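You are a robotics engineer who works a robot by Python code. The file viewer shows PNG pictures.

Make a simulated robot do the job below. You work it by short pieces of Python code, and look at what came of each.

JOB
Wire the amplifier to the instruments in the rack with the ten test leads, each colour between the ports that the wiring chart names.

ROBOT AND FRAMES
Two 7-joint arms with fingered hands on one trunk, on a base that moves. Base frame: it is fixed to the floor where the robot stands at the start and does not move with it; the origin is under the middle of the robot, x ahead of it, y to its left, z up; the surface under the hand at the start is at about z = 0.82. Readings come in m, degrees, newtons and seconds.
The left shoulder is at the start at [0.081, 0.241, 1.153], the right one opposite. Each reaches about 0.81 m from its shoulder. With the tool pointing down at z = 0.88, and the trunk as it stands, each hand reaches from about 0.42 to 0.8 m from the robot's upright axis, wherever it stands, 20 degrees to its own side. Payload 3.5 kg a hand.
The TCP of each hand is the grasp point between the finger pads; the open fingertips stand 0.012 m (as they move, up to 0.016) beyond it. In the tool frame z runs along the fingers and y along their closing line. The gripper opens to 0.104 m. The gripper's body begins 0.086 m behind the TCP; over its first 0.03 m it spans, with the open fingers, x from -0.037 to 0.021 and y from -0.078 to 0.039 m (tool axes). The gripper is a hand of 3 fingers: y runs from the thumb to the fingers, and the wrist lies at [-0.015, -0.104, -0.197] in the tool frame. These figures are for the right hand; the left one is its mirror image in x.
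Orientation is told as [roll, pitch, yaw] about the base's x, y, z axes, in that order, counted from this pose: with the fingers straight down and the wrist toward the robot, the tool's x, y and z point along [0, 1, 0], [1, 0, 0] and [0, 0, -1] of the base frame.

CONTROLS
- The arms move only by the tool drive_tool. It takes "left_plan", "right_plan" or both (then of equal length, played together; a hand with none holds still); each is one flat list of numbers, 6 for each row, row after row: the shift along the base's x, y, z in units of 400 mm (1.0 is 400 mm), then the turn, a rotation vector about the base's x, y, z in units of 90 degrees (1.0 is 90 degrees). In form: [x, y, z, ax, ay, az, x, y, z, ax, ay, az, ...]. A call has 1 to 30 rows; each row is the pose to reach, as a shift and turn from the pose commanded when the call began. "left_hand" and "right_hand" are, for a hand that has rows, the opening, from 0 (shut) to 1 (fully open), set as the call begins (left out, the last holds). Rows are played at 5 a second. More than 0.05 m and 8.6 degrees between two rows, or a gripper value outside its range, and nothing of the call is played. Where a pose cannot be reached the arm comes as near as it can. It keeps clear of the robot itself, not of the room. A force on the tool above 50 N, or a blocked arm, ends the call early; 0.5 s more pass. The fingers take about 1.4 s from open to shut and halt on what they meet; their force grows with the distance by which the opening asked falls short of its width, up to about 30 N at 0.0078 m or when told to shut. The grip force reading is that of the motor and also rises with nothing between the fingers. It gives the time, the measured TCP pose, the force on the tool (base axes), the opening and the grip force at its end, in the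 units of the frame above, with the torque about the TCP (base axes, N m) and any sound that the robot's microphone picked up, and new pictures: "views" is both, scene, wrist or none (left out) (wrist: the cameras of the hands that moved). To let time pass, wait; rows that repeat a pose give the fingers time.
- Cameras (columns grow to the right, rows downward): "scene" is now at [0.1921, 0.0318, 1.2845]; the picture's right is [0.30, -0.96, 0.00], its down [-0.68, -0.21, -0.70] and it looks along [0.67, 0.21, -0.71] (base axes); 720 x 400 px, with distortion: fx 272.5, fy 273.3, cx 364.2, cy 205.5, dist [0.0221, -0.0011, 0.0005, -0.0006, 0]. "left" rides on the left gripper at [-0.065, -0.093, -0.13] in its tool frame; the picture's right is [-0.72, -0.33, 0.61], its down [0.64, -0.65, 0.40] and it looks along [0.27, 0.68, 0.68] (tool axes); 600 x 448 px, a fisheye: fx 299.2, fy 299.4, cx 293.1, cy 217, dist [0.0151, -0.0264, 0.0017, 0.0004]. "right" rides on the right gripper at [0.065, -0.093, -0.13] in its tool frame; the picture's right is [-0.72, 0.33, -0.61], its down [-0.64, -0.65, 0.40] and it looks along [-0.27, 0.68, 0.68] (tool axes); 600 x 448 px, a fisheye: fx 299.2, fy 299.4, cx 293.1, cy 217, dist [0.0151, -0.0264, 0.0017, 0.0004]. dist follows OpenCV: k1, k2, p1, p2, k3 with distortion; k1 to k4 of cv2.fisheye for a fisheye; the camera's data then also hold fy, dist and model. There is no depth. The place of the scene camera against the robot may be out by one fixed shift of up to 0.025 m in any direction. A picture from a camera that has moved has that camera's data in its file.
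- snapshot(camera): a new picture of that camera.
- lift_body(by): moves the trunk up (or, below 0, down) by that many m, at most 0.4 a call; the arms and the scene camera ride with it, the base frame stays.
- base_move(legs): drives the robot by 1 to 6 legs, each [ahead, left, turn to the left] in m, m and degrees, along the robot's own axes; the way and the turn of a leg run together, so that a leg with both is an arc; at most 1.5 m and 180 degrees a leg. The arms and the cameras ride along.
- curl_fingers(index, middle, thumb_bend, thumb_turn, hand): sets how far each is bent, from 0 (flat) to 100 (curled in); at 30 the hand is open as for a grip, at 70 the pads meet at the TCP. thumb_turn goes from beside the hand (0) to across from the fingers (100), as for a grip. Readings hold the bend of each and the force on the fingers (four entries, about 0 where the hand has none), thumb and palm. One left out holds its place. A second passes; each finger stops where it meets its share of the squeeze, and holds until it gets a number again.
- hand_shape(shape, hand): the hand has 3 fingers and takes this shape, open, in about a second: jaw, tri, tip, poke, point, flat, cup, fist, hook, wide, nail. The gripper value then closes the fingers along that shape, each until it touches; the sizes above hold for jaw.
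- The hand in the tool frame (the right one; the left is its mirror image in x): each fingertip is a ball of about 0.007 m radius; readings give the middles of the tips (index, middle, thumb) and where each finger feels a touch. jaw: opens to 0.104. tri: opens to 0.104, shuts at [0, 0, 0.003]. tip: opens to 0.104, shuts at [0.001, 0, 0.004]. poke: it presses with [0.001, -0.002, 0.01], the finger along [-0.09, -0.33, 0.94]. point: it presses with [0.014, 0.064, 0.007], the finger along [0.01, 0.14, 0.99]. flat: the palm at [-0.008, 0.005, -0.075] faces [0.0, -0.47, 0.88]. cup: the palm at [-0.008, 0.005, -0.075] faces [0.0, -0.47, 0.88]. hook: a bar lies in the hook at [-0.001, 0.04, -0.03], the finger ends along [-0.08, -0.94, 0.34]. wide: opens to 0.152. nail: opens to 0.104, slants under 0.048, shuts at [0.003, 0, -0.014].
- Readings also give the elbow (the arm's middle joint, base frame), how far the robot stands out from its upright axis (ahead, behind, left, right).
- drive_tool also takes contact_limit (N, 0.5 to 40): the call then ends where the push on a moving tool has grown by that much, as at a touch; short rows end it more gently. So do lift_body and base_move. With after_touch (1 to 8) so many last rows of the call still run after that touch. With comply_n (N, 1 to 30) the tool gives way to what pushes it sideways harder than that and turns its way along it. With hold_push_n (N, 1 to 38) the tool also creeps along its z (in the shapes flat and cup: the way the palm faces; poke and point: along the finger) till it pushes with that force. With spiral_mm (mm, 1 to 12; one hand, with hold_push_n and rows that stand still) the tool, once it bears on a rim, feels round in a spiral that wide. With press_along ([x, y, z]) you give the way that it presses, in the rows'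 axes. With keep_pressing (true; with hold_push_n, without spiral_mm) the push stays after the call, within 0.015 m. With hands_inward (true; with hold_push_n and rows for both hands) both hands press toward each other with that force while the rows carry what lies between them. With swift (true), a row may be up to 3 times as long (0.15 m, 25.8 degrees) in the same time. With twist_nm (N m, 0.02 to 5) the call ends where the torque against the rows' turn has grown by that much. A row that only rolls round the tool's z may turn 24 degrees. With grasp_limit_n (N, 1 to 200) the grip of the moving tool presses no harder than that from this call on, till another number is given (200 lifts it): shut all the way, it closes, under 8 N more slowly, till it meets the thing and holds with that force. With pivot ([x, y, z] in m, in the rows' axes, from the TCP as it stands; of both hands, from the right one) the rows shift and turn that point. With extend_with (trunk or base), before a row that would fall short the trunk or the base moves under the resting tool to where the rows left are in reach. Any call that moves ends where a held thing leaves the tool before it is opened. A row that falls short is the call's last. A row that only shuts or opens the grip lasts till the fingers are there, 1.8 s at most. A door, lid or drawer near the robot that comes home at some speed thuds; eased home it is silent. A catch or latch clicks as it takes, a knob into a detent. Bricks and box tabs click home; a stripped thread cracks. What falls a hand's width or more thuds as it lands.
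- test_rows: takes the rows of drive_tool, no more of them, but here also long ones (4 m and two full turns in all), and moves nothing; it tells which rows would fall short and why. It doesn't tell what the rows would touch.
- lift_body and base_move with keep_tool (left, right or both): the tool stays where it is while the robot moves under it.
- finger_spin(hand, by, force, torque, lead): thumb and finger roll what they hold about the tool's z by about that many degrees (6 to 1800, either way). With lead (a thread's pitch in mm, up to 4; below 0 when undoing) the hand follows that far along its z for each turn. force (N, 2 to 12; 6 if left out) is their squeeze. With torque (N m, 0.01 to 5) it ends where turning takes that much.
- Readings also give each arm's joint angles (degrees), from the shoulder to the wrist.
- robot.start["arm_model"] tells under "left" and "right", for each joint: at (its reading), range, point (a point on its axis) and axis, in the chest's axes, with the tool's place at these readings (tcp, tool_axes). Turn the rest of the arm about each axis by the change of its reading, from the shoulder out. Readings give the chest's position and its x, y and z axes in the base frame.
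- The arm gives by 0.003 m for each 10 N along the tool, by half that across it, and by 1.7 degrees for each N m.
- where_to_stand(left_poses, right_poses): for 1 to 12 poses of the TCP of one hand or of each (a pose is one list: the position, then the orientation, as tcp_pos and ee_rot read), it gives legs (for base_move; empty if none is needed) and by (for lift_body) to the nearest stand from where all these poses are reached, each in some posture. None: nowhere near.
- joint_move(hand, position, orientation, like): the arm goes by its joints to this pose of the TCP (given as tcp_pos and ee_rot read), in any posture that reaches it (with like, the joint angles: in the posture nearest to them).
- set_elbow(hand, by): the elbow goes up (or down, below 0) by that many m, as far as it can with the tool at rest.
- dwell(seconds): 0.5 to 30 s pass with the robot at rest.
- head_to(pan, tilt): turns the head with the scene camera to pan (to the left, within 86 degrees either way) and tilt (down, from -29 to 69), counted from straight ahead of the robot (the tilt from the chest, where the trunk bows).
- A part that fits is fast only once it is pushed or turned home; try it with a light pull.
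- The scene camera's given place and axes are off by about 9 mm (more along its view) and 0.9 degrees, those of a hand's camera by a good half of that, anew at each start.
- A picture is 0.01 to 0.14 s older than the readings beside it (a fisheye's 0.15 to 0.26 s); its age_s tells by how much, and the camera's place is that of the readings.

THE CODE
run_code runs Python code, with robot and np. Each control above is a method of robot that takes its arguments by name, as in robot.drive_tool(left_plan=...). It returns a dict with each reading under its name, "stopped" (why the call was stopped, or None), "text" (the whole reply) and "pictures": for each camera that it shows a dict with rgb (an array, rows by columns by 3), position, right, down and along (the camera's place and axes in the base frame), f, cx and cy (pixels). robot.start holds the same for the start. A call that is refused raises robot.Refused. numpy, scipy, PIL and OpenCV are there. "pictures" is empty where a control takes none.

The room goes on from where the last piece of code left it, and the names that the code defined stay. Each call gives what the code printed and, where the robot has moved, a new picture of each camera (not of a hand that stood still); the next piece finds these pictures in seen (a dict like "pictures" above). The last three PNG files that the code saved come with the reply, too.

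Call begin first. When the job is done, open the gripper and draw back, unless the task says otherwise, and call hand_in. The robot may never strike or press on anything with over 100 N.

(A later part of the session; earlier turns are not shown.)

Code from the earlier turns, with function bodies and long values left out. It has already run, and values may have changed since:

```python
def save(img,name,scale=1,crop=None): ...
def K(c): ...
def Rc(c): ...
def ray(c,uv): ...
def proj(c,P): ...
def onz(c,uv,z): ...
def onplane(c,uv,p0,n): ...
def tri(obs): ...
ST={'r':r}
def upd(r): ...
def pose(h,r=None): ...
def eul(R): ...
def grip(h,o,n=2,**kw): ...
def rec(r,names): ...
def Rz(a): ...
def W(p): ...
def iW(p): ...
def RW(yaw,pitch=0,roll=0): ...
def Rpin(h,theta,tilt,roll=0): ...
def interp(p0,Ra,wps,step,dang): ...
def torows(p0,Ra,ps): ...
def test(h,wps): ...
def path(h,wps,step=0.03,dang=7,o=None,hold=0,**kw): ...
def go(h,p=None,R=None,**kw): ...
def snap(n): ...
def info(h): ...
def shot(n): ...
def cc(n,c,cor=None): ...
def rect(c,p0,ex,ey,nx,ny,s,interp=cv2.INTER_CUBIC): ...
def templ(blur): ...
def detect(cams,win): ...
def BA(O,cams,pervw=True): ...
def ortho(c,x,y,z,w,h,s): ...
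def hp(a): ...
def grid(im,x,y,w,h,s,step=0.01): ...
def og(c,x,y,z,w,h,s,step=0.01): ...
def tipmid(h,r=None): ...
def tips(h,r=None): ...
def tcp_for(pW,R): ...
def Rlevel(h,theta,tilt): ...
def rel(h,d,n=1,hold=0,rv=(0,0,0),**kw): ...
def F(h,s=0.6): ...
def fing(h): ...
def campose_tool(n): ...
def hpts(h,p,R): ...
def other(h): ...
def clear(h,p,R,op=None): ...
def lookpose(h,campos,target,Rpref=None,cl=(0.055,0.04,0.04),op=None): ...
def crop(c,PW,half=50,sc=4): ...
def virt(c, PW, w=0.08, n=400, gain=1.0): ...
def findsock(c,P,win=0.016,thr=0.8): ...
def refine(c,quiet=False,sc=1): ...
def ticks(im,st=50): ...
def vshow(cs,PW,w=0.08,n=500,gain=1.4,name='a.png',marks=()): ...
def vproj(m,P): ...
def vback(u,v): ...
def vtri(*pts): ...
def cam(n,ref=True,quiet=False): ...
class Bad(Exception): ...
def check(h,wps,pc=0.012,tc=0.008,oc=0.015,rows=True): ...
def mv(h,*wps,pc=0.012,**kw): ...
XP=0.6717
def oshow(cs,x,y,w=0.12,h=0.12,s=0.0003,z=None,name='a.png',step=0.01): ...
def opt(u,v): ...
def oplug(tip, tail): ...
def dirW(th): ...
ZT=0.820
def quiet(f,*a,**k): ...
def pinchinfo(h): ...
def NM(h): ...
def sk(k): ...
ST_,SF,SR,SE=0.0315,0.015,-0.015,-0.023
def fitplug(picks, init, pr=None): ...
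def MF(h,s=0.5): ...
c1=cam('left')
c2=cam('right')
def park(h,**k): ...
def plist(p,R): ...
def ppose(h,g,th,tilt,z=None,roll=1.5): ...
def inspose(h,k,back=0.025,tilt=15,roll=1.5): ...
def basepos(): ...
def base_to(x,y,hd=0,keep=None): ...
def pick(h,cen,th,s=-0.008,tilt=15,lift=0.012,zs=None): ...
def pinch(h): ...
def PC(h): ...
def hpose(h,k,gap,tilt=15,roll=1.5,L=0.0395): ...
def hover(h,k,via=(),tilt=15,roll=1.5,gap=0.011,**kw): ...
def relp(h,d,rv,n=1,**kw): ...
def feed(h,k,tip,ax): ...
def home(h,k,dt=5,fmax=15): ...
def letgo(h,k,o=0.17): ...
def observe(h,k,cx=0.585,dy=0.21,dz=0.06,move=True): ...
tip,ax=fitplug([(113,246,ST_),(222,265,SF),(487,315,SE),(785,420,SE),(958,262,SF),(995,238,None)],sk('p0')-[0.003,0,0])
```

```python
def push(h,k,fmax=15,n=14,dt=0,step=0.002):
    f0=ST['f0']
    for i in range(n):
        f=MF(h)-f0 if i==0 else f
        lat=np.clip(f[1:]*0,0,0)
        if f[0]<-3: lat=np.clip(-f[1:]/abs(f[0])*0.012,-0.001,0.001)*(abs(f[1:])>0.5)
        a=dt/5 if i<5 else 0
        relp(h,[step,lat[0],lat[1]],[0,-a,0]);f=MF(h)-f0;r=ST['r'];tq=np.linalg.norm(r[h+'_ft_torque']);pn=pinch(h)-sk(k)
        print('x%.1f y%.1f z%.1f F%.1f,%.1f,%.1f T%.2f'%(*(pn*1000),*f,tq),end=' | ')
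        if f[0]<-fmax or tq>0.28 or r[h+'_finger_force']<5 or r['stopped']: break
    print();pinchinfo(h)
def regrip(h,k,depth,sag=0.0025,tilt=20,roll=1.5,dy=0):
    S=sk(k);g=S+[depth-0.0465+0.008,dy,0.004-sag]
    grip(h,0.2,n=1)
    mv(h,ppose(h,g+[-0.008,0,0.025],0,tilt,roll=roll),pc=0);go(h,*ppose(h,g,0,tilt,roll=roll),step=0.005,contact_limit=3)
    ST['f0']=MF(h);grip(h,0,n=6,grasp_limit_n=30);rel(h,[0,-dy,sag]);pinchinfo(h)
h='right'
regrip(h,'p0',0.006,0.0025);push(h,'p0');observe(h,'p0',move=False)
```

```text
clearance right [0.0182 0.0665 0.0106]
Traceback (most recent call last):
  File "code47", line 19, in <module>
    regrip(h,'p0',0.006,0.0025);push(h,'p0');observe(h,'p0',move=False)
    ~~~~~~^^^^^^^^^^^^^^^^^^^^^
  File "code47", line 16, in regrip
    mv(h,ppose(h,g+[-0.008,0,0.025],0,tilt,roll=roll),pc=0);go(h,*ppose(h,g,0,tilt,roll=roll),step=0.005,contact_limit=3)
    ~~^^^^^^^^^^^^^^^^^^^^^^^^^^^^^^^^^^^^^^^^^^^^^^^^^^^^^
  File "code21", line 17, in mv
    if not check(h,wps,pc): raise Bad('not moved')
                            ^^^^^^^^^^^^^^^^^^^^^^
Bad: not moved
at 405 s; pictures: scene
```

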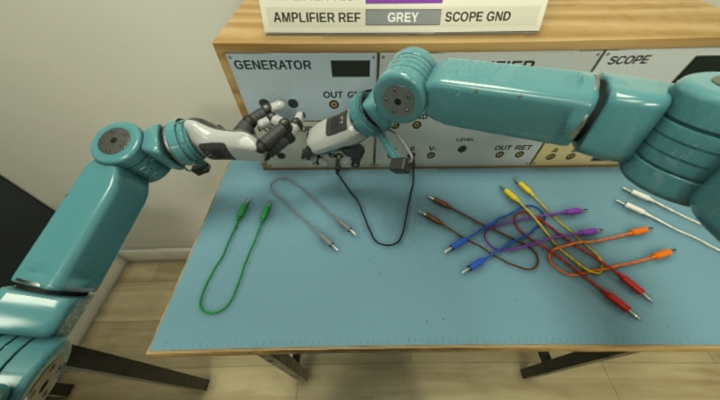

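```python
rel('left',[0,0.03,0],n=2)
regrip(h,'p0',0.006,0.0025);push(h,'p0');observe(h,'p0',move=False)
```

```text
t 411.4 op 0.0036 gf 13.4 gap 20.0 z [0.8663 0.8682] touch [array([ 3.8, -5. , -3. ]), array([ 3.1,  4.9, -3.9])] F [-0.6 -0.3 -0.9]
x-28.9 y1.3 z4.4 F-2.8,1.0,-1.9 T0.05 | x-27.2 y0.1 z5.1 F-3.0,1.4,-2.3 T0.07 | x-26.0 y2.3 z4.9 F-3.0,0.4,-2.4 T0.05 | x-22.8 y2.4 z4.5 F-3.7,0.8,-3.9 T0.05 | x-22.7 y2.4 z4.7 F-6.8,1.3,-4.9 T0.04 | x-23.2 y0.7 z6.2 F-9.8,2.5,-5.1 T0.05 | x-22.0 y-0.2 z5.7 F-12.1,4.2,-6.4 T0.12 | x-21.8 y-0.4 z5.9 F-14.4,4.3,-8.3 T0.09 | x-20.5 y1.2 z7.5 F-17.0,5.5,-9.1 T0.12 | 
t 421.0 op 0.002 gf 29.4 gap 21.0 z [0.8696 0.8694] touch [array([ 4.2, -5.6, -2.9]), array([ 2.9,  5. , -3.7])] F [-16.5   5.6  -9.9]
refine 2 [-0.   0.2 -0.6] rms 0.03
refine 1 [ 1.1 -0.2  0.1] rms 0.02
t 422.0 op 0.002 gf 29.9 gap 21.0 z [0.8696 0.8694] touch [array([ 4.7, -5.2, -2.9]), array([ 2.2,  5.6, -3.7])] F [-15.8   5.1  -8.9]
pinch [0.651  0.1986 0.8709]
at 422 s; pictures: scene, right, left, a.png
```

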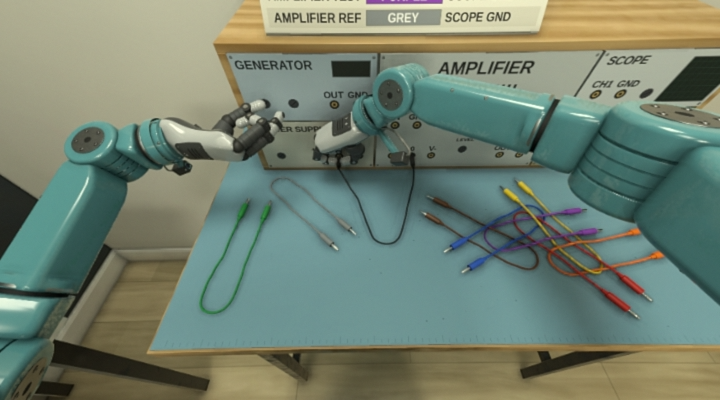

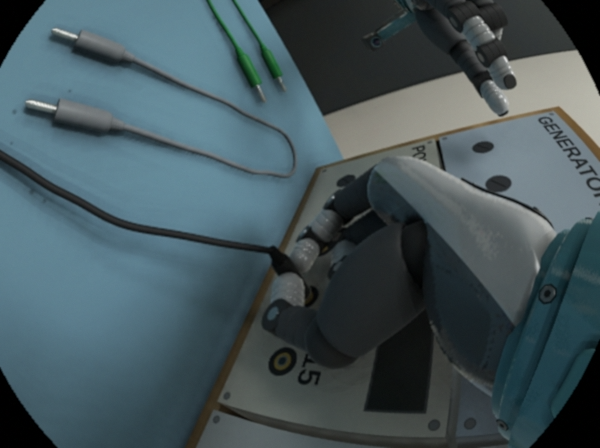

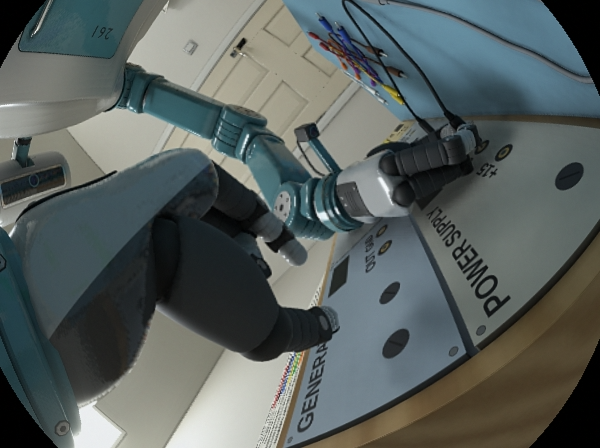

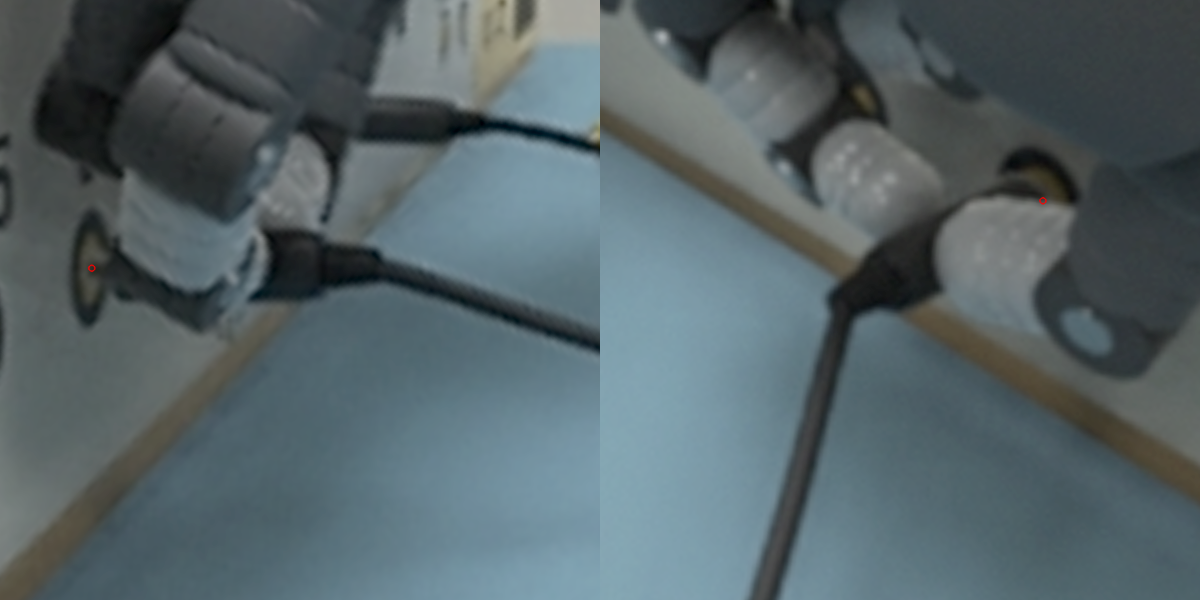

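```python
tip,ax=fitplug([(382,266,SE),(322,264,SR),(842,300,SE),(92,268,None)],sk('p0')+[0.013,0,0])
def push(h,k,fmax=14,n=14,dt=0,step=0.002,xmin=0.0195):
    f0=ST['f0'];f=MF(h)-f0
    for i in range(n):
        lat=np.clip(f[1:]*0.0003,-0.001,0.001)*(abs(f[1:])>0.8)
        a=dt/5 if i<5 else 0
        relp(h,[step,lat[0],lat[1]],[0,-a,0]);f=MF(h)-f0;r=ST['r'];tq=np.linalg.norm(r[h+'_ft_torque']);pn=pinch(h)-sk(k)
        print('x%.1f y%.1f z%.1f F%.1f,%.1f,%.1f T%.2f'%(*(pn*1000),*f,tq),end=' | ')
        if f[0]<-fmax or tq>0.28 or r[h+'_finger_force']<5 or r['stopped'] or pn[0]>-xmin: break
    print();pinchinfo(h)
rel(h,[-0.004,0.0015,-0.004],n=2);print(MF(h));grip(h,0.17,n=3)
g=sk('p0')+[tip[0]-sk('p0')[0]-0.0465+0.004,0,0.003]
go(h,*ppose(h,g,0,21),step=0.004,contact_limit=3);ST['f0']=MF(h);grip(h,0,n=6,grasp_limit_n=30);pinchinfo(h)
push(h,'p0');observe(h,'p0',move=False)
```

```text
tip [0.6835 0.1989 0.863 ] yaw 1.7 pitch -3.2 res [ 0.2  0.2 -0.  -0.2 -0.2  0.   0. ]
[-11.1108   2.2937  -2.67  ]
OFF right 0.006 0.3 t: 426.6
left_tcp_pos: [0.4796, 0.493, 1.0024]
left_ee_rot: [98.5, 0.3, -110.1]
left_force: [0.1, -1.4, -0.1]
left_ft_torque: [0.01, 0.0, 0.0]
left_opening: 0.0301
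left_finger_force: 0.1
left_shape: tip
left_bend: [57.0, 93.0, 58.0, 100.0]
left_finger forces: [0.0, 0.0, 0.1, 0.0, 0.0, 0.1]
left_fing
t 429.7 op 0.0048 gf 29.9 gap 18.9 z [0.867  0.8669] touch [array([ 5.6, -4.7, -3.2]), array([ 5.6,  4.1, -4.4])] F [-2.3  2.1  0.1]
x-24.5 y-1.2 z4.5 F-6.0,1.4,-0.0 T0.06 | x-23.7 y-1.2 z3.9 F-6.6,1.6,0.1 T0.05 | x-22.8 y-1.7 z3.6 F-7.5,0.5,0.0 T0.04 | x-20.6 y-0.5 z2.9 F-8.5,-1.1,0.0 T0.04 | x-18.4 y-0.7 z3.8 F-8.9,-0.1,0.2 T0.08 | 
t 435.5 op 0.0045 gf 29.7 gap 20.8 z [0.8666 0.8674] touch [array([ 3.7, -5. , -3.2]), array([ 3.6,  6.3, -4.3])] F [-9.5  0.2 -0.1]
refine 1 [ 0.1  0.2 -0.1] rms 0.01
refine 1 [ 1.2 -0.3  0.2] rms 0.02
t 436.5 op 0.0044 gf 30.2 gap 19.2 z [0.8665 0.8665] touch [array([ 3.4, -4.7, -3. ]), array([ 3.4,  5.5, -3.9])] F [-8.4  0.  -0.4]
pinch [0.653  0.1966 0.8671]
at 436 s; pictures: scene, a.png
```

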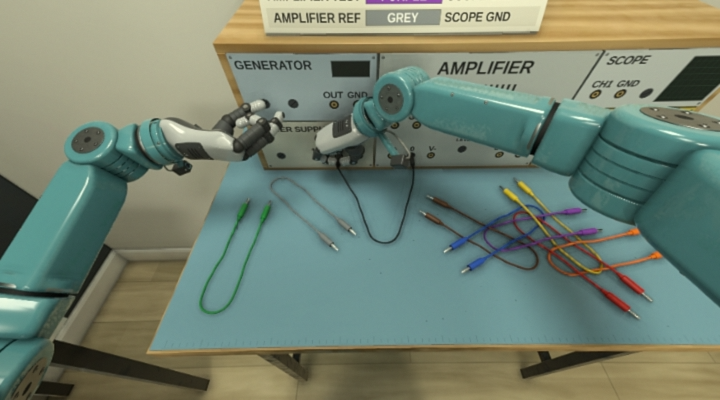

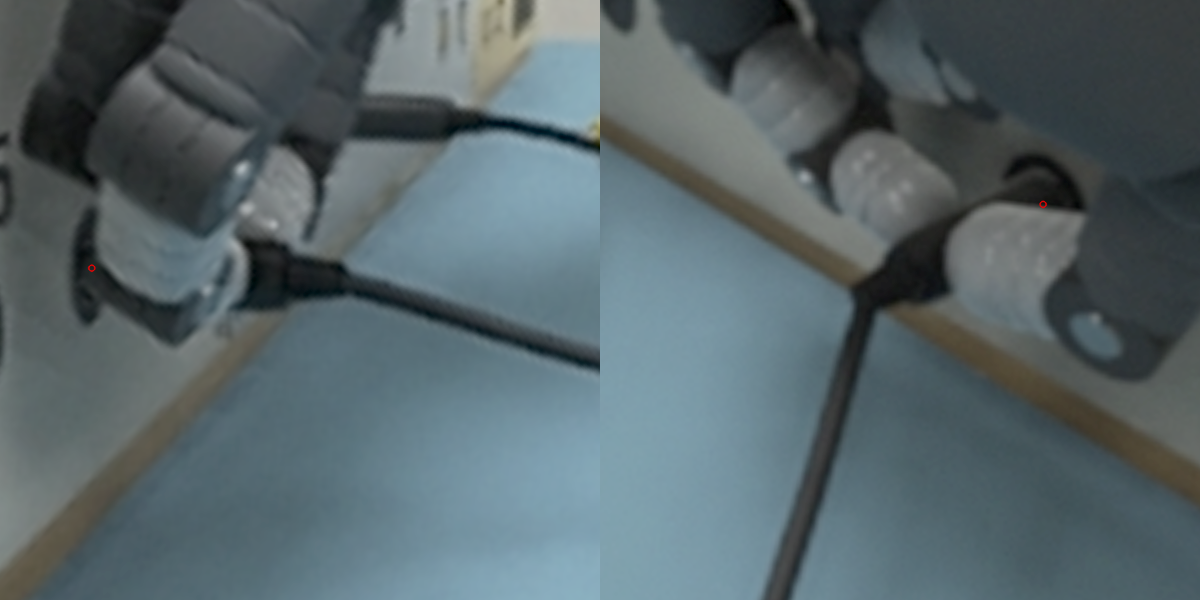

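```python
tip,ax=fitplug([(345,280,SE),(283,275,SR),(866,296,SE),(92,268,None)],sk('p0')+[0.016,0,0])
def seat(h,k,roll=1.5,tilt=22,fmax=15):
    f=MF(h);rel(h,[min(f[0]*0.0003,0),0,0]);grip(h,0.17,n=3);upd(robot.dwell(seconds=0.5))
    g=sk(k)+[-0.029,0,0.003]
    go(h,*ppose(h,g,0,tilt,roll=roll),step=0.004);ST['f0']=MF(h);grip(h,0,n=6,grasp_limit_n=30);pinchinfo(h)
    push(h,k,fmax=fmax)
def letgo(h,k,o=0.17):
    f=MF(h);rel(h,[min(f[0]*0.0003,0),0,0]);grip(h,o,n=3)
    rel(h,[-0.008,0,0.02],n=2);rel(h,[-0.035,0,0.02],n=2)
    c1=cam(other(h),quiet=True);vshow([c1],sk(k)-[0.02,0,0.003],0.08,400,marks=[sk(k)-[0.03,0,0]])
seat(h,'p0');letgo(h,'p0')
```

```text
tip [0.6886 0.2009 0.8641] yaw 3.3 pitch 0.3 res [ 0.2  0.1 -0.2 -0.2 -0.   0.   0. ]
t 443.0 op 0.0034 gf 13.4 gap 17.7 z [0.8633 0.8661] touch [array([ 0.3, -3.5,  1.3]), array([ 0.5,  4.2, -1.4])] F [-0.5  0.2  0. ]
x-29.6 y0.7 z0.0 F-2.8,-0.0,0.2 T0.08 | x-29.5 y0.8 z-0.1 F-8.3,-0.2,-0.2 T0.07 | x-29.0 y0.9 z-0.4 F-12.7,-0.8,-0.3 T0.18 | x-28.1 y1.9 z-0.2 F-15.6,-1.5,0.1 T0.19 | 
t 447.6 op 0.0027 gf 30.4 gap 16.5 z [0.8623 0.8634] touch [array([ 1.7, -1.6, -0.6]), array([ 1.4,  5.1, -0.3])] F [-16.4  -1.4   0. ]
at 454 s; pictures: scene, right, a.png
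```

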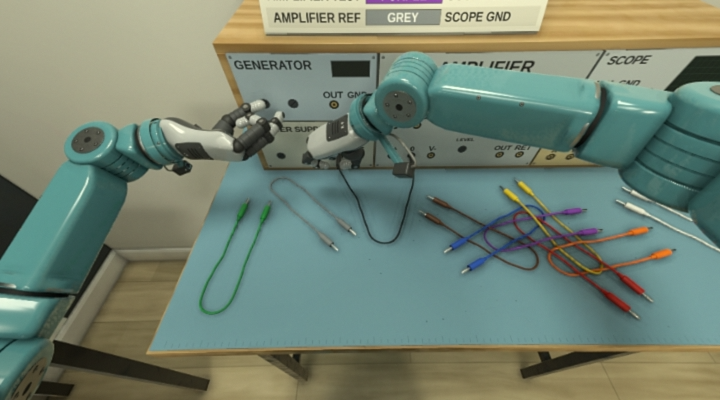

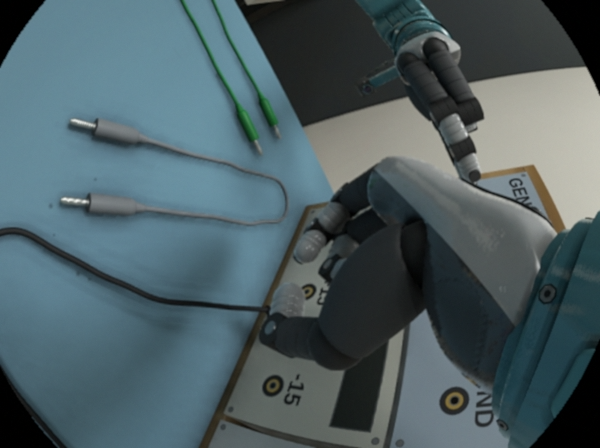

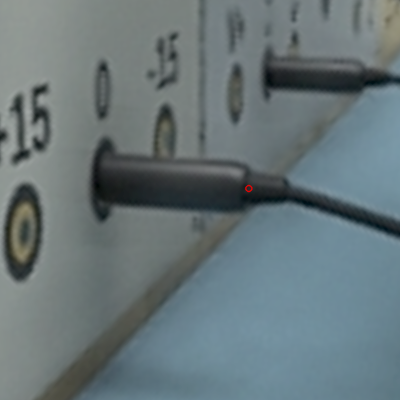

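```python
park('left');mv('right',(W([0.52,0.05,1.0]),Rpin('right',-20,25)));park('right')
base_to(0.02,-0.08)
upd(robot.hand_shape(shape='nail',hand='left'));grip('left',0.22)
def top(name='a.png',x=0.5,y=-0.03,w=1.04,h=0.4,s=0.0008):
    c=cam('scene',quiet=True);oshow([c],x,y,w,h,s,name=name,step=0.025);return c
top()
mv('right',ppose('right',[0.5,-0.26,0.89],-83,15));c=cam('right');oshow([c],0.51,-0.26,name='b.png')
```

```text
OFF left 0.0041 0.4 t: 458.6
left_tcp_pos: [0.2996, 0.6286, 1.0274]
left_ee_rot: [30.3, 0.0, -40.1]
left_force: [-0.5, 0.2, 0.1]
left_ft_torque: [0.02, -0.03, 0.0]
left_opening: 0.0301
left_finger_force: 0.0
left_shape: tip
left_bend: [57.0, 93.0, 58.0, 100.0]
left_finger forces: [0.0, 0.0, 0.0, 0.1, 0.1, 0.0]
left_fin
base [ 0.018  -0.0783  0.32  ]
refine 8 [-0.1 -0.9  0.1] rms 0.05
at 471 s; pictures: scene, right, left, a.png, b.png
```

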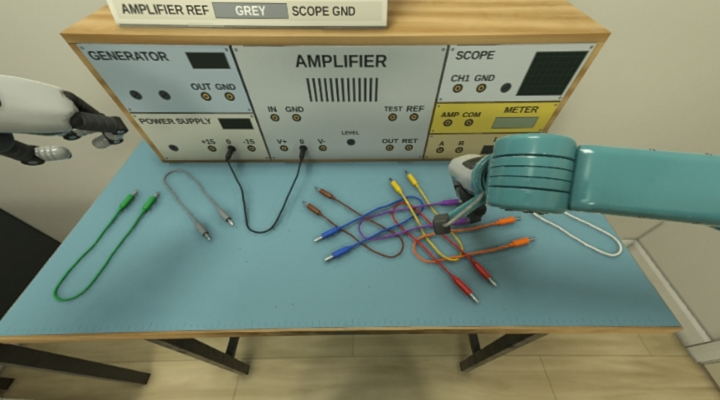

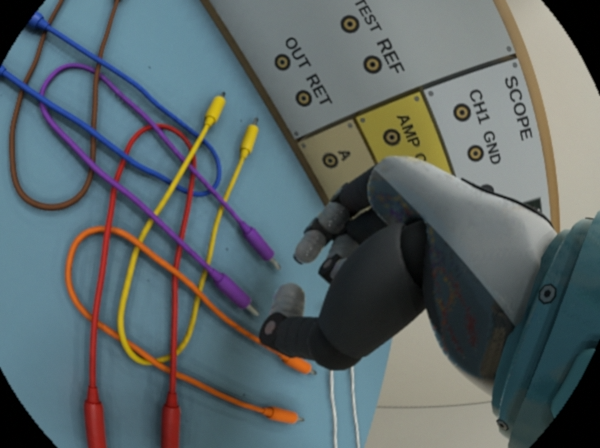

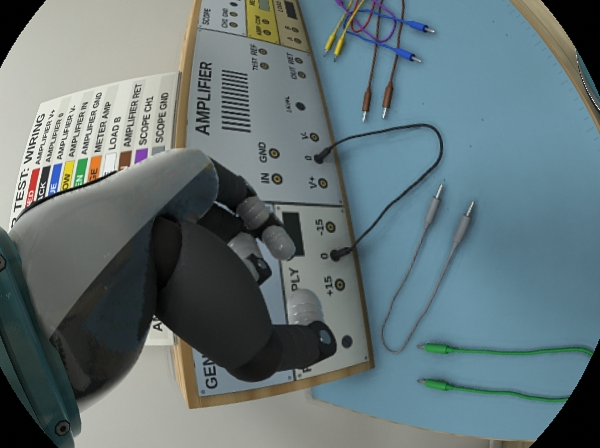

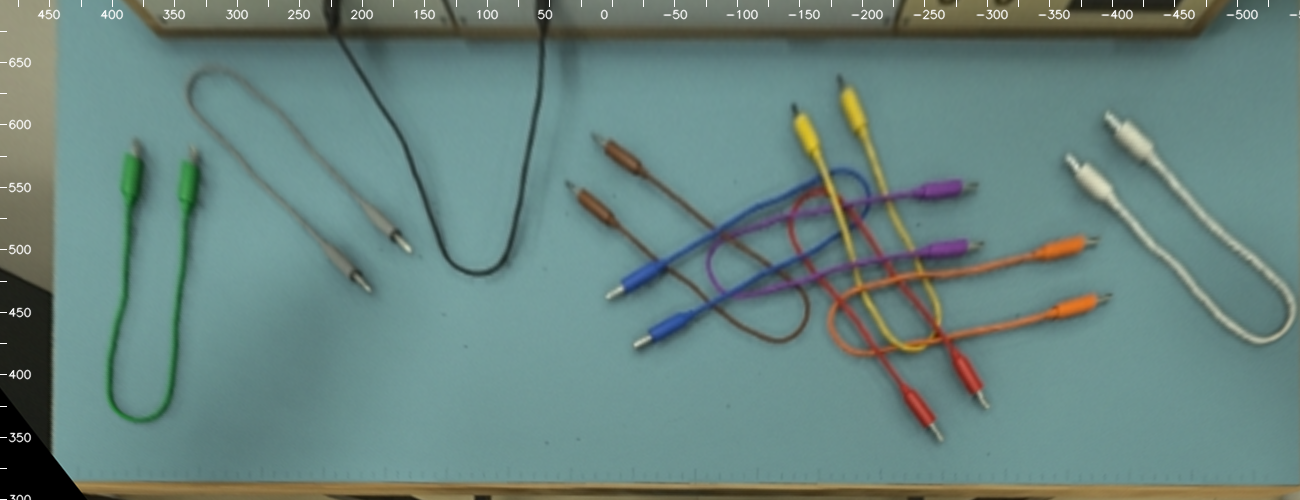

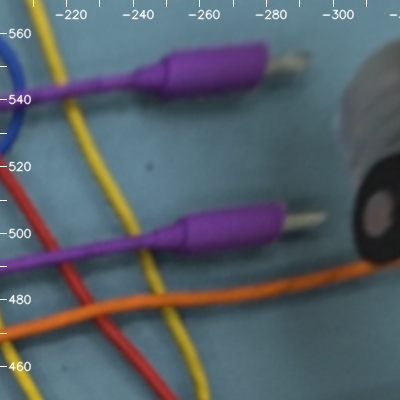

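```python
def pick(h,cen,th,s=-0.008,tilt=15,lift=0.012,zs=None,o=0.22,hi=0.0115,roll=1.5):
    g=cen+dirW(th)*s;zs=ZT if zs is None else zs
    grip(h,o,n=1)
    mv(h,ppose(h,g,th,tilt,zs+0.045,roll),ppose(h,g,th,tilt,zs+0.021,roll))
    upd(robot.dwell(seconds=0.5))
    r=quiet(go,h,*ppose(h,g,th,tilt,ZT+0.002,roll),step=0.002,contact_limit=2.5)
    z=tips(h)[[0,2],2]
    if z.mean()>ZT+hi: pinchinfo(h);raise Bad('touched high')
    grip(h,o,n=3,hold_push_n=3,press_along=[0,0,-1])
    grip(h,0,n=6,grasp_limit_n=6,hold_push_n=3,press_along=[0,0,-1]);pinchinfo(h)
    r=rel(h,[0,0,lift],n=4)
    grip(h,0,n=3,grasp_limit_n=12);upd(robot.dwell(seconds=1));pinchinfo(h)
    t=np.array(ST['r'][h+'_fingertips'])
    if r['stopped'] or np.linalg.norm(t[0]-t[2])<0.017: raise Bad('not held')
cen,th=oplug((327,216),(152,240))
pick('right',cen,th,s=0.003,tilt=5,o=0.18,hi=0.013)
```

```text
plug [ 0.501  -0.2685  0.8255] -82.2 len 0.053
t 478.4 op 0.0011 gf 5.8 gap 20.2 z [0.8281 0.8311] touch [array([-4.9, -3.2, -3.9]), array([ 5.7, -1.3, -5.1])] F [-2.2 -0.7  2.7]
t 481.4 op 0.0003 gf 11.8 gap 18.7 z [0.84   0.8427] touch [array([-4.6, -3. , -3.7]), array([ 4.7, -1.7, -5.8])] F [-0.2 -0.2 -0.5]
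at 481 s; pictures: scene, right
```

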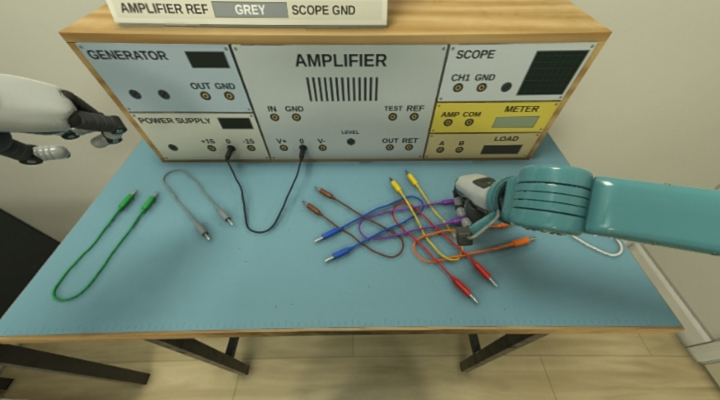

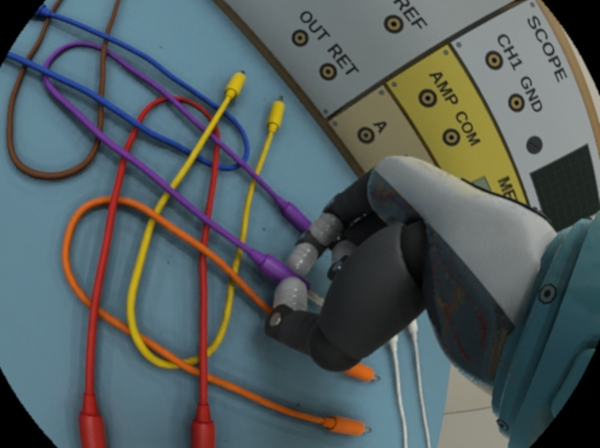

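```python
h='right'
upd(robot.dwell(seconds=4));pinchinfo(h)
mv(h,ppose(h,[0.49,-0.24,0.91],-75,15),ppose(h,[0.48,-0.17,0.98],-55,25),ppose(h,[0.47,-0.1,1.04],-40,35),step=0.012,dang=4);pinchinfo(h);info(h)
c=cam('left',quiet=True);save(virt(c,[0.5,-0.12,0.88],0.45,600)[0],'a.png')
```

```text
t 485.4 op 0.0002 gf 12.2 gap 17.2 z [0.8393 0.8426] touch [array([-3.3, -4.2, -1.9]), array([ 5.6,  0.2, -5.2])] F [ 0.4  0.2 -0.1]
t 490.5 op 0.0002 gf 11.9 gap 17.6 z [1.0381 1.041 ] touch [array([ 0.4, -6. , -0.1]), array([ 5.8,  2. , -2.5])] F [ 0.2 -0.7  0. ]
right W [ 0.4798 -0.1061  1.0311] eul [-35.4  -1.3  50.2] F [ 0.2 -0.7  0. ] op 0.0002 gf 11.9 q [101.8, 20.4, -81.8, 128.9, 46.2, -98.2, 40.6]
at 491 s; pictures: scene, right, a.png
```

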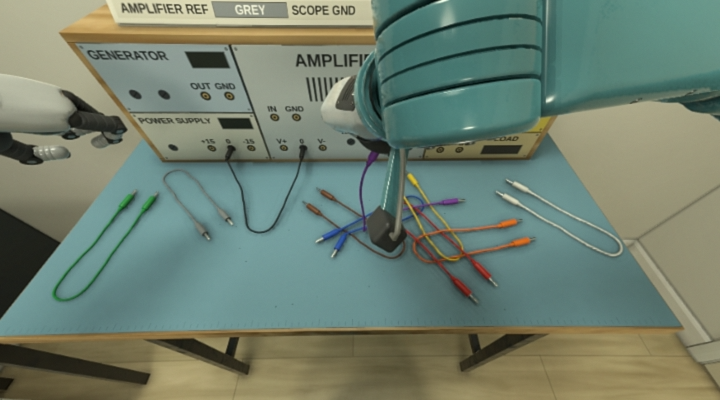

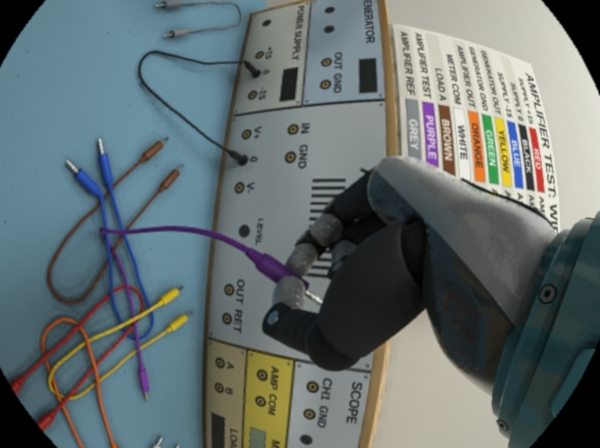

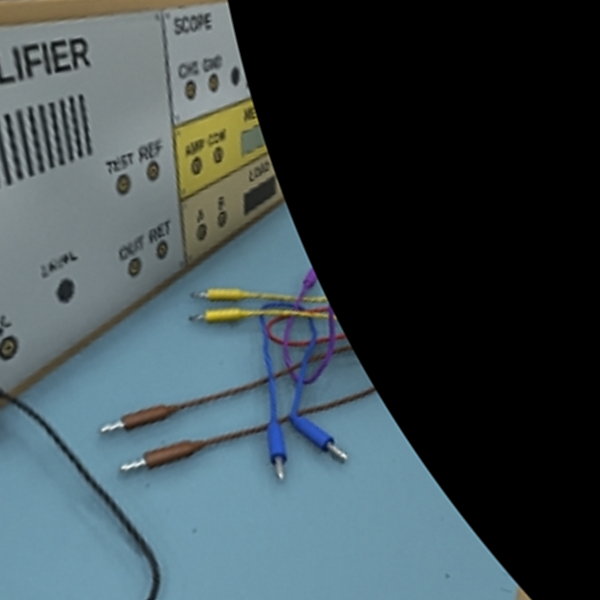

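```python
p,Rl=lookpose('left',[0.44,0.24,1.04],[0.49,-0.12,0.9],cl=(0.06,0.05,0.09));mv('left',(p,Rl))
c=cam('left',quiet=True);ims=[virt(c,[0.5,-0.12,0.9],0.4,500)[0]]
for q in ([0.47,-0.1,1.11],[0.47,-0.1,1.18]):
    mv(h,ppose(h,q,-35,42),step=0.008,dang=3);pinchinfo(h);c=cam('left',quiet=True);ims.append(virt(c,[0.5,-0.12,0.9],0.4,500)[0])
save(np.hstack(ims),'a.png')
```

```text
look left tcp [0.5485 0.1463 0.956 ] [ 13. -16. -80.] clear [0.0943 0.1143 0.1494] (360, 90)
t 497.9 op 0.0002 gf 11.7 gap 17.5 z [1.1067 1.11  ] touch [array([ 1.4, -6.1,  0.1]), array([ 5.4,  1.8, -3.4])] F [-0.3  0.3  0.6]
t 501.1 op 0.0002 gf 11.5 gap 17.5 z [1.1757 1.1789] touch [array([ 1.2, -5.5, -0.2]), array([ 5.3,  3.2, -2.6])] F [-0.7  0.6  0.3]
at 502 s; pictures: scene, right, left, a.png
```

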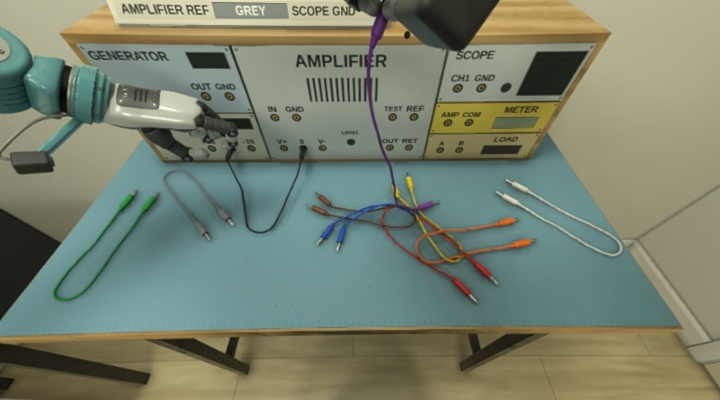

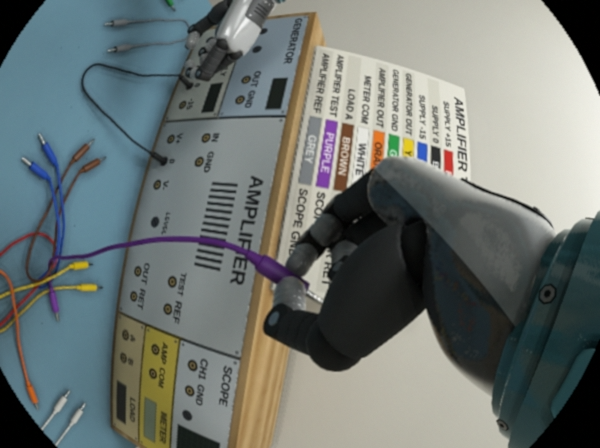

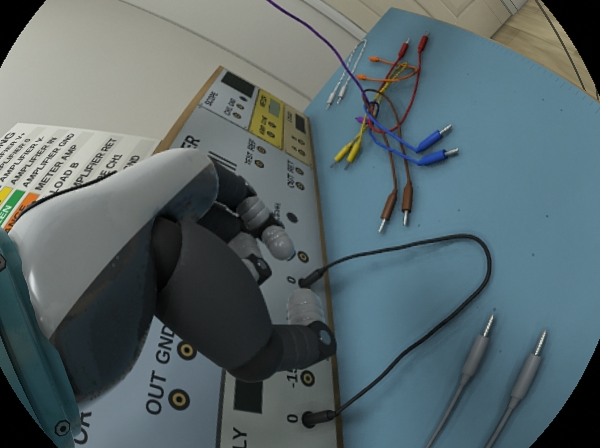

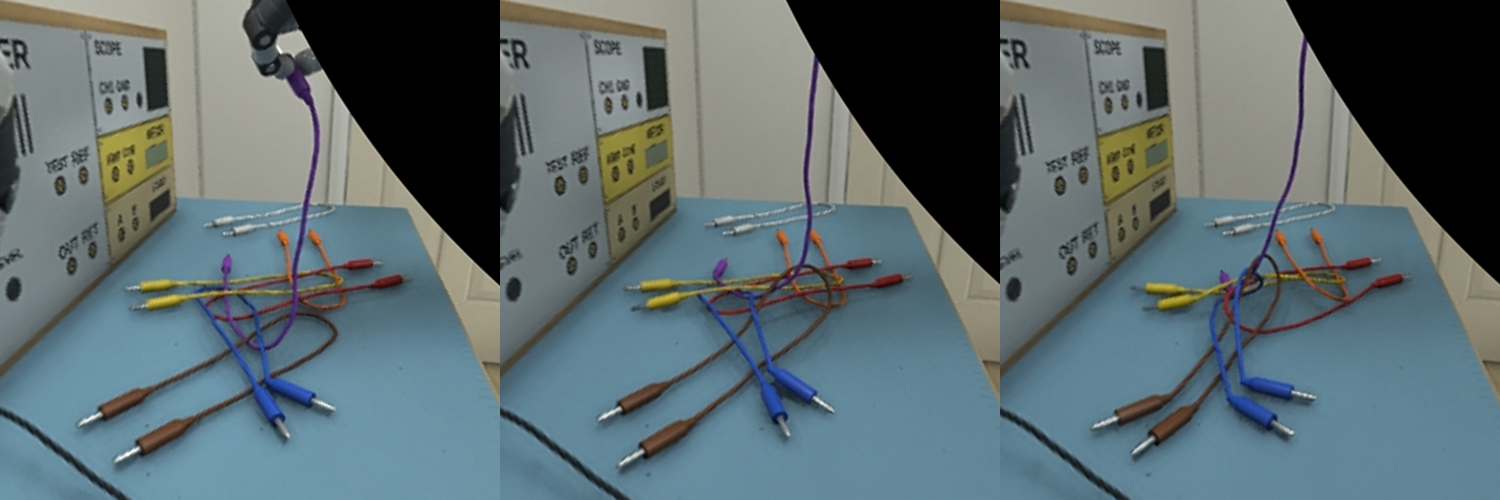

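```python
ims=[]
for q in ([0.48,-0.07,1.21],[0.485,-0.04,1.235],[0.49,-0.01,1.26]):
    mv(h,ppose(h,q,-30,48),step=0.005,dang=3);pinchinfo(h);c=cam('left',quiet=True);ims.append(virt(c,[0.52,-0.12,0.88],0.3,500)[0])
save(np.hstack(ims),'a.png')
```

```text
t 505.8 op 0.0002 gf 11.8 gap 17.5 z [1.2087 1.2119] touch [array([ 1.9, -6.1,  0.1]), array([ 5.4,  2.9, -3.1])] F [-0.3  0.7  0.1]
t 508.8 op 0.0002 gf 12.3 gap 17.5 z [1.2326 1.2357] touch [array([ 1.8, -6.1,  0. ]), array([ 4.9,  1.6, -2.6])] F [ 0.5  0.4 -0.6]
t 511.8 op 0.0002 gf 11.9 gap 17.5 z [1.259  1.2621] touch [array([ 3.1, -5.3,  0.3]), array([ 4. ,  1.6, -3.2])] F [-0.1 -0.3 -0.3]
at 513 s; pictures: scene, right, a.png
```

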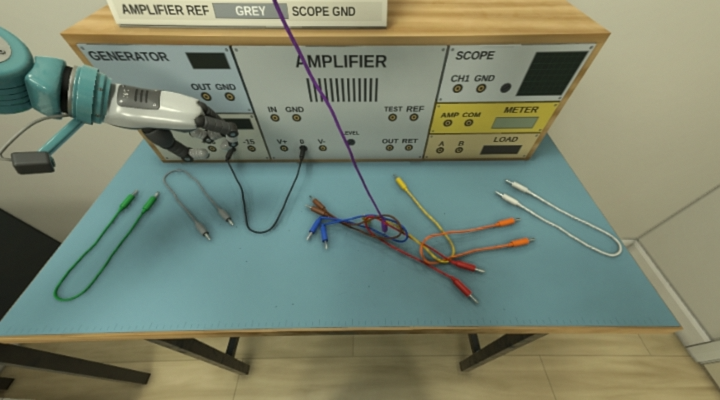

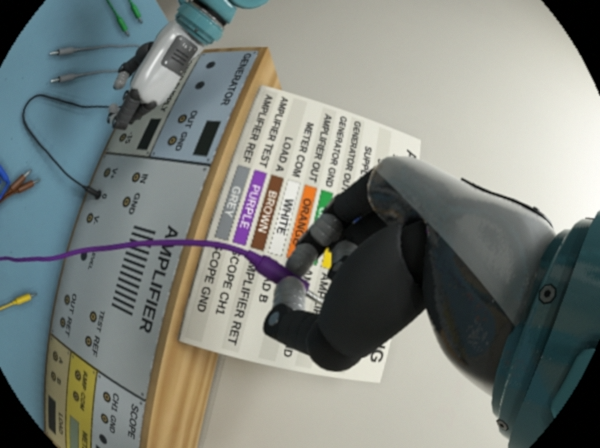

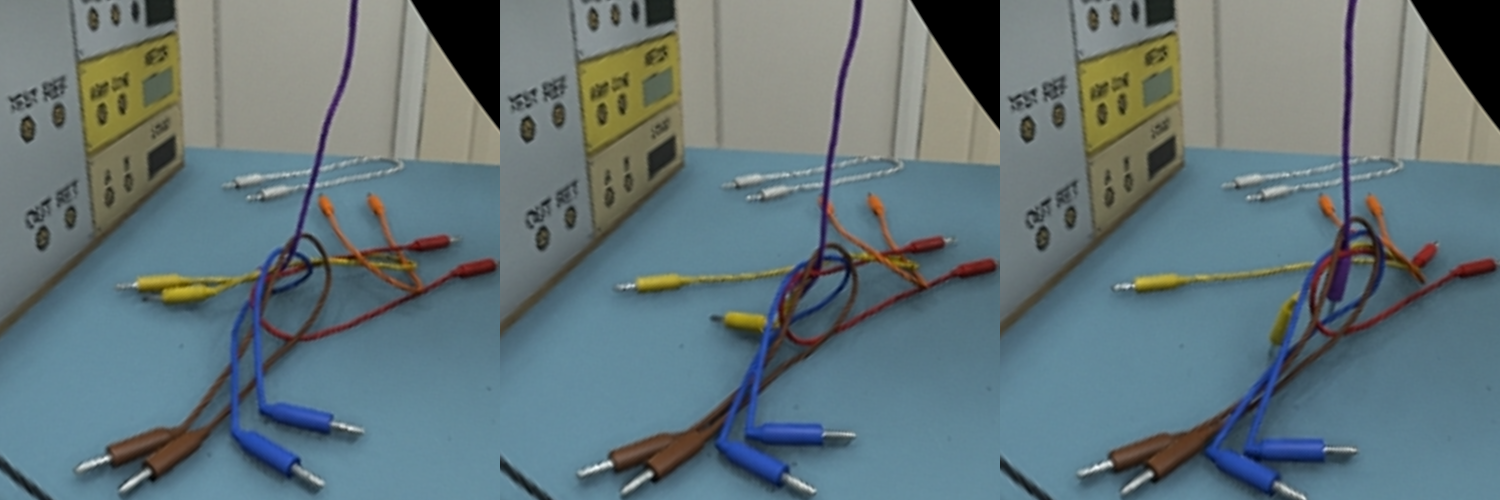

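```python
def shake(h,amp,n=4,net=(0,0,0)):
    rows=[]
    for i in range(2*n):
        d=np.array(amp)*(1 if i%2==0 else 0)+np.array(net)*(i+1)/(2*n);rows+=[float(x) for x in np.r_[W(d)/0.4,0,0,0]]
    return upd(robot.drive_tool(**{h+'_plan':rows}))
ims=[]
for i in range(2):
    shake(h,[0,0.005,0.015],4,[0,0,0.012]);pinchinfo(h);c=cam('left',quiet=True);ims.append(virt(c,[0.51,-0.12,0.88],0.24,500)[0])
c=cam('scene',quiet=True);ims.append(virt(c,[0.51,-0.12,0.86],0.3,500)[0])
save(np.hstack(ims),'a.png')
```

```text
t 515.7 op 0.0002 gf 12.2 gap 17.5 z [1.2696 1.2727] touch [array([ 2.1, -6. ,  0.4]), array([ 4.4,  2.9, -3.1])] F [-0.4 -0.3 -0.6]
t 518.7 op 0.0002 gf 11.9 gap 16.7 z [1.2816 1.2834] touch [array([ 2.7, -5.4,  0.4]), array([ 3.6,  2.3, -1.6])] F [ 0.5 -0.2 -1.1]
at 520 s; pictures: scene, right, a.png
```

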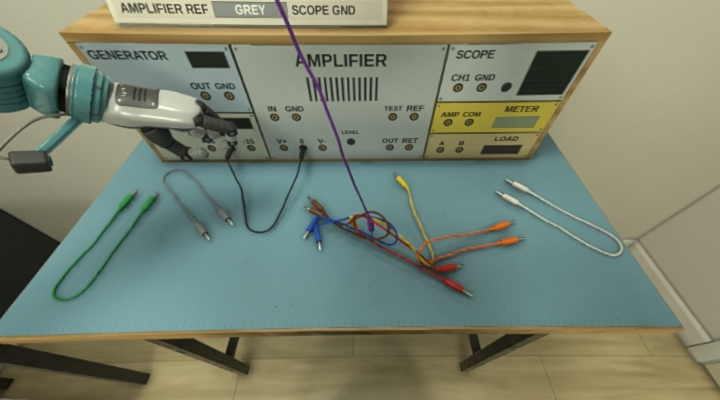

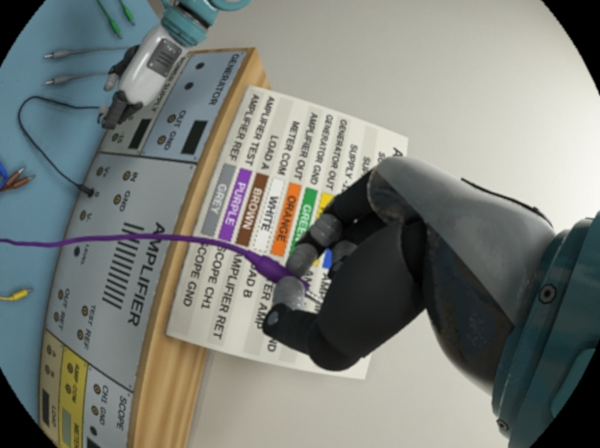

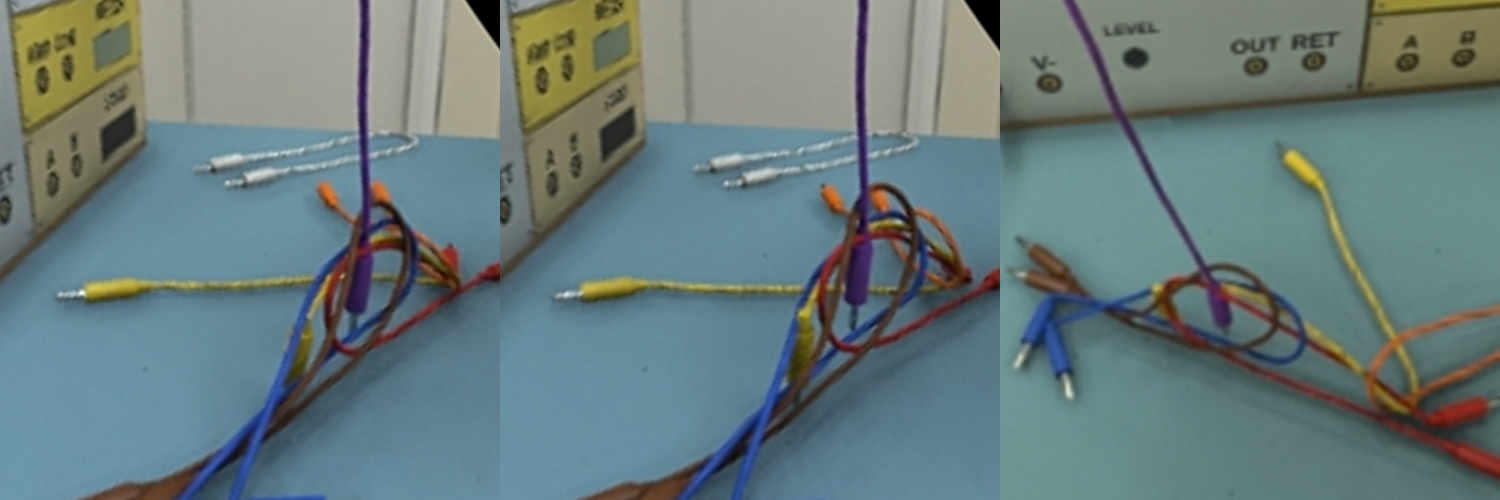

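```python
vtri((862,237),(1216,288))
mv(h,ppose(h,[0.51,-0.1,1.275],-30,48),step=0.008,dang=3);pinchinfo(h)
c1=cam('left',quiet=True);c2=cam('scene',quiet=True)
vshow([c1,c2],[0.5,-0.13,0.89],0.22,600,gain=1.1)
```

```text
Traceback (most recent call last):
  File "code57", line 2, in <module>
    vtri((862,237),(1216,288))
    ~~~~^^^^^^^^^^^^^^^^^^^^^^
  File "code18", line 46, in vtri
    P,e=tri([vback(*p) for p in pts]);print('tri',iW(P),e);return iW(P)
             ~~~~~^^^^
  File "code18", line 43, in vback
    i=int(u//V['n']);c,P,ex,ey,n,s=V[i];u-=i*n
                                   ~^^^
KeyError: 3
at 520 s; pictures: none, as the robot has not moved
```

```python
mv(h,ppose(h,[0.51,-0.1,1.275],-30,48),step=0.008,dang=3);pinchinfo(h)
c1=cam('left',quiet=True);c2=cam('scene',quiet=True)
vshow([c1,c2],[0.5,-0.13,0.89],0.22,600,gain=1.1)
```

```text
t 527.0 op 0.0002 gf 11.9 gap 16.7 z [1.2723 1.2742] touch [array([ 3. , -5.6,  0. ]), array([ 4.3,  2.2, -0.5])] F [-0.5 -0.8  0.4]
at 529 s; pictures: scene, right, a.png
```

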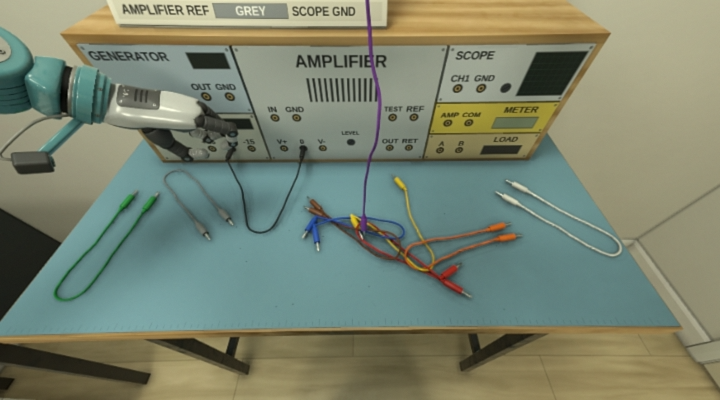

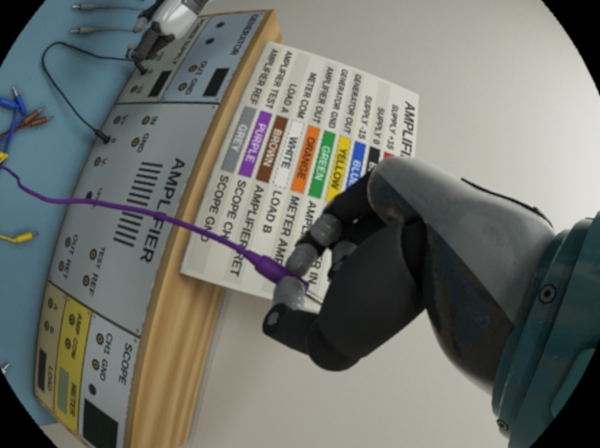

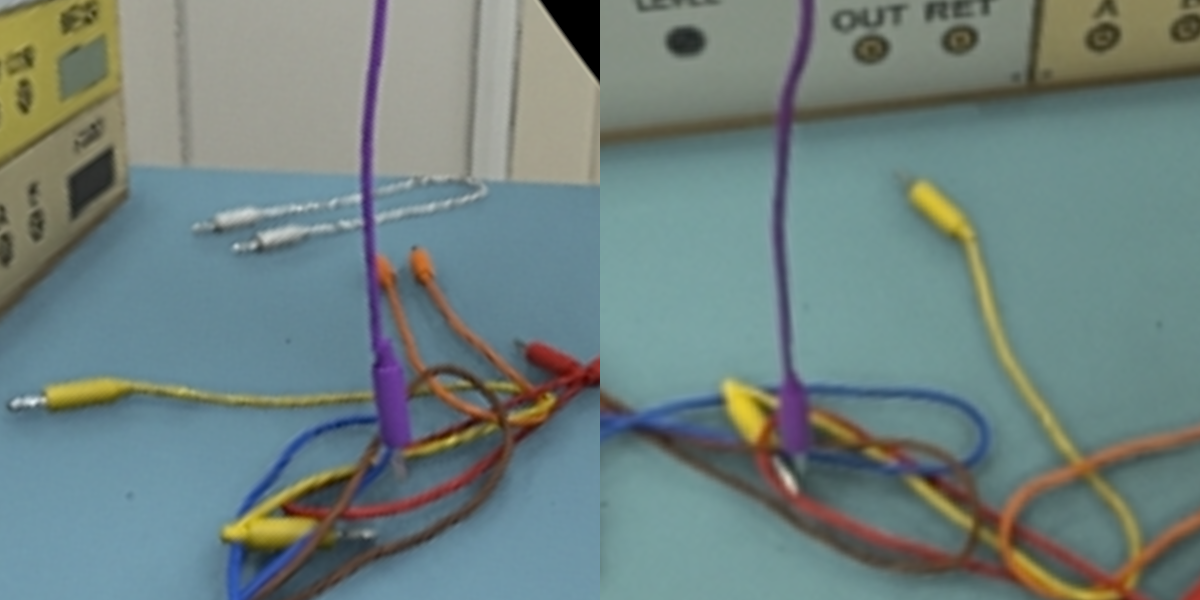

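```python
vtri((402,478),(802,475));vtri((383,342),(790,372))
rel(h,[0,0,0.02],n=3);park('left')
base_to(-0.12,0.16);pinchinfo(h);print(pinch(h));info(h)
upd(robot.dwell(seconds=2))
print(check(h,[ppose(h,[0.36,0.27,1.27],-40,45),ppose(h,[0.36,0.25,1.22],-45,40),ppose(h,[0.36,-0.08,0.87],-85,10)]))
```

```text
tri [ 0.4583 -0.0864  0.8452] [array([-0.6,  0.1]), array([-0.1,  0.4])]
tri [ 0.4671 -0.0862  0.8962] [array([-1.7,  0.3]), array([-0.2,  1.2])]
base [-0.1169  0.1588  0.02  ]
t 537.2 op 0.0002 gf 11.9 gap 16.6 z [1.2922 1.2954] touch [array([ 1.8, -6. ,  0.2]), array([ 4.3,  1.1, -3. ])] F [-0.2  0.2  0. ]
[0.3715 0.1388 1.2951]
right W [0.3831 0.1333 1.2877] eul [-48.2  -1.3  59.4] F [-0.2  0.2  0. ] op 0.0002 gf 11.9 q [128.5, 17.3, -66.9, 100.8, 67.8, -94.5, 5.8]
True
at 540 s; pictures: scene, right, left
```

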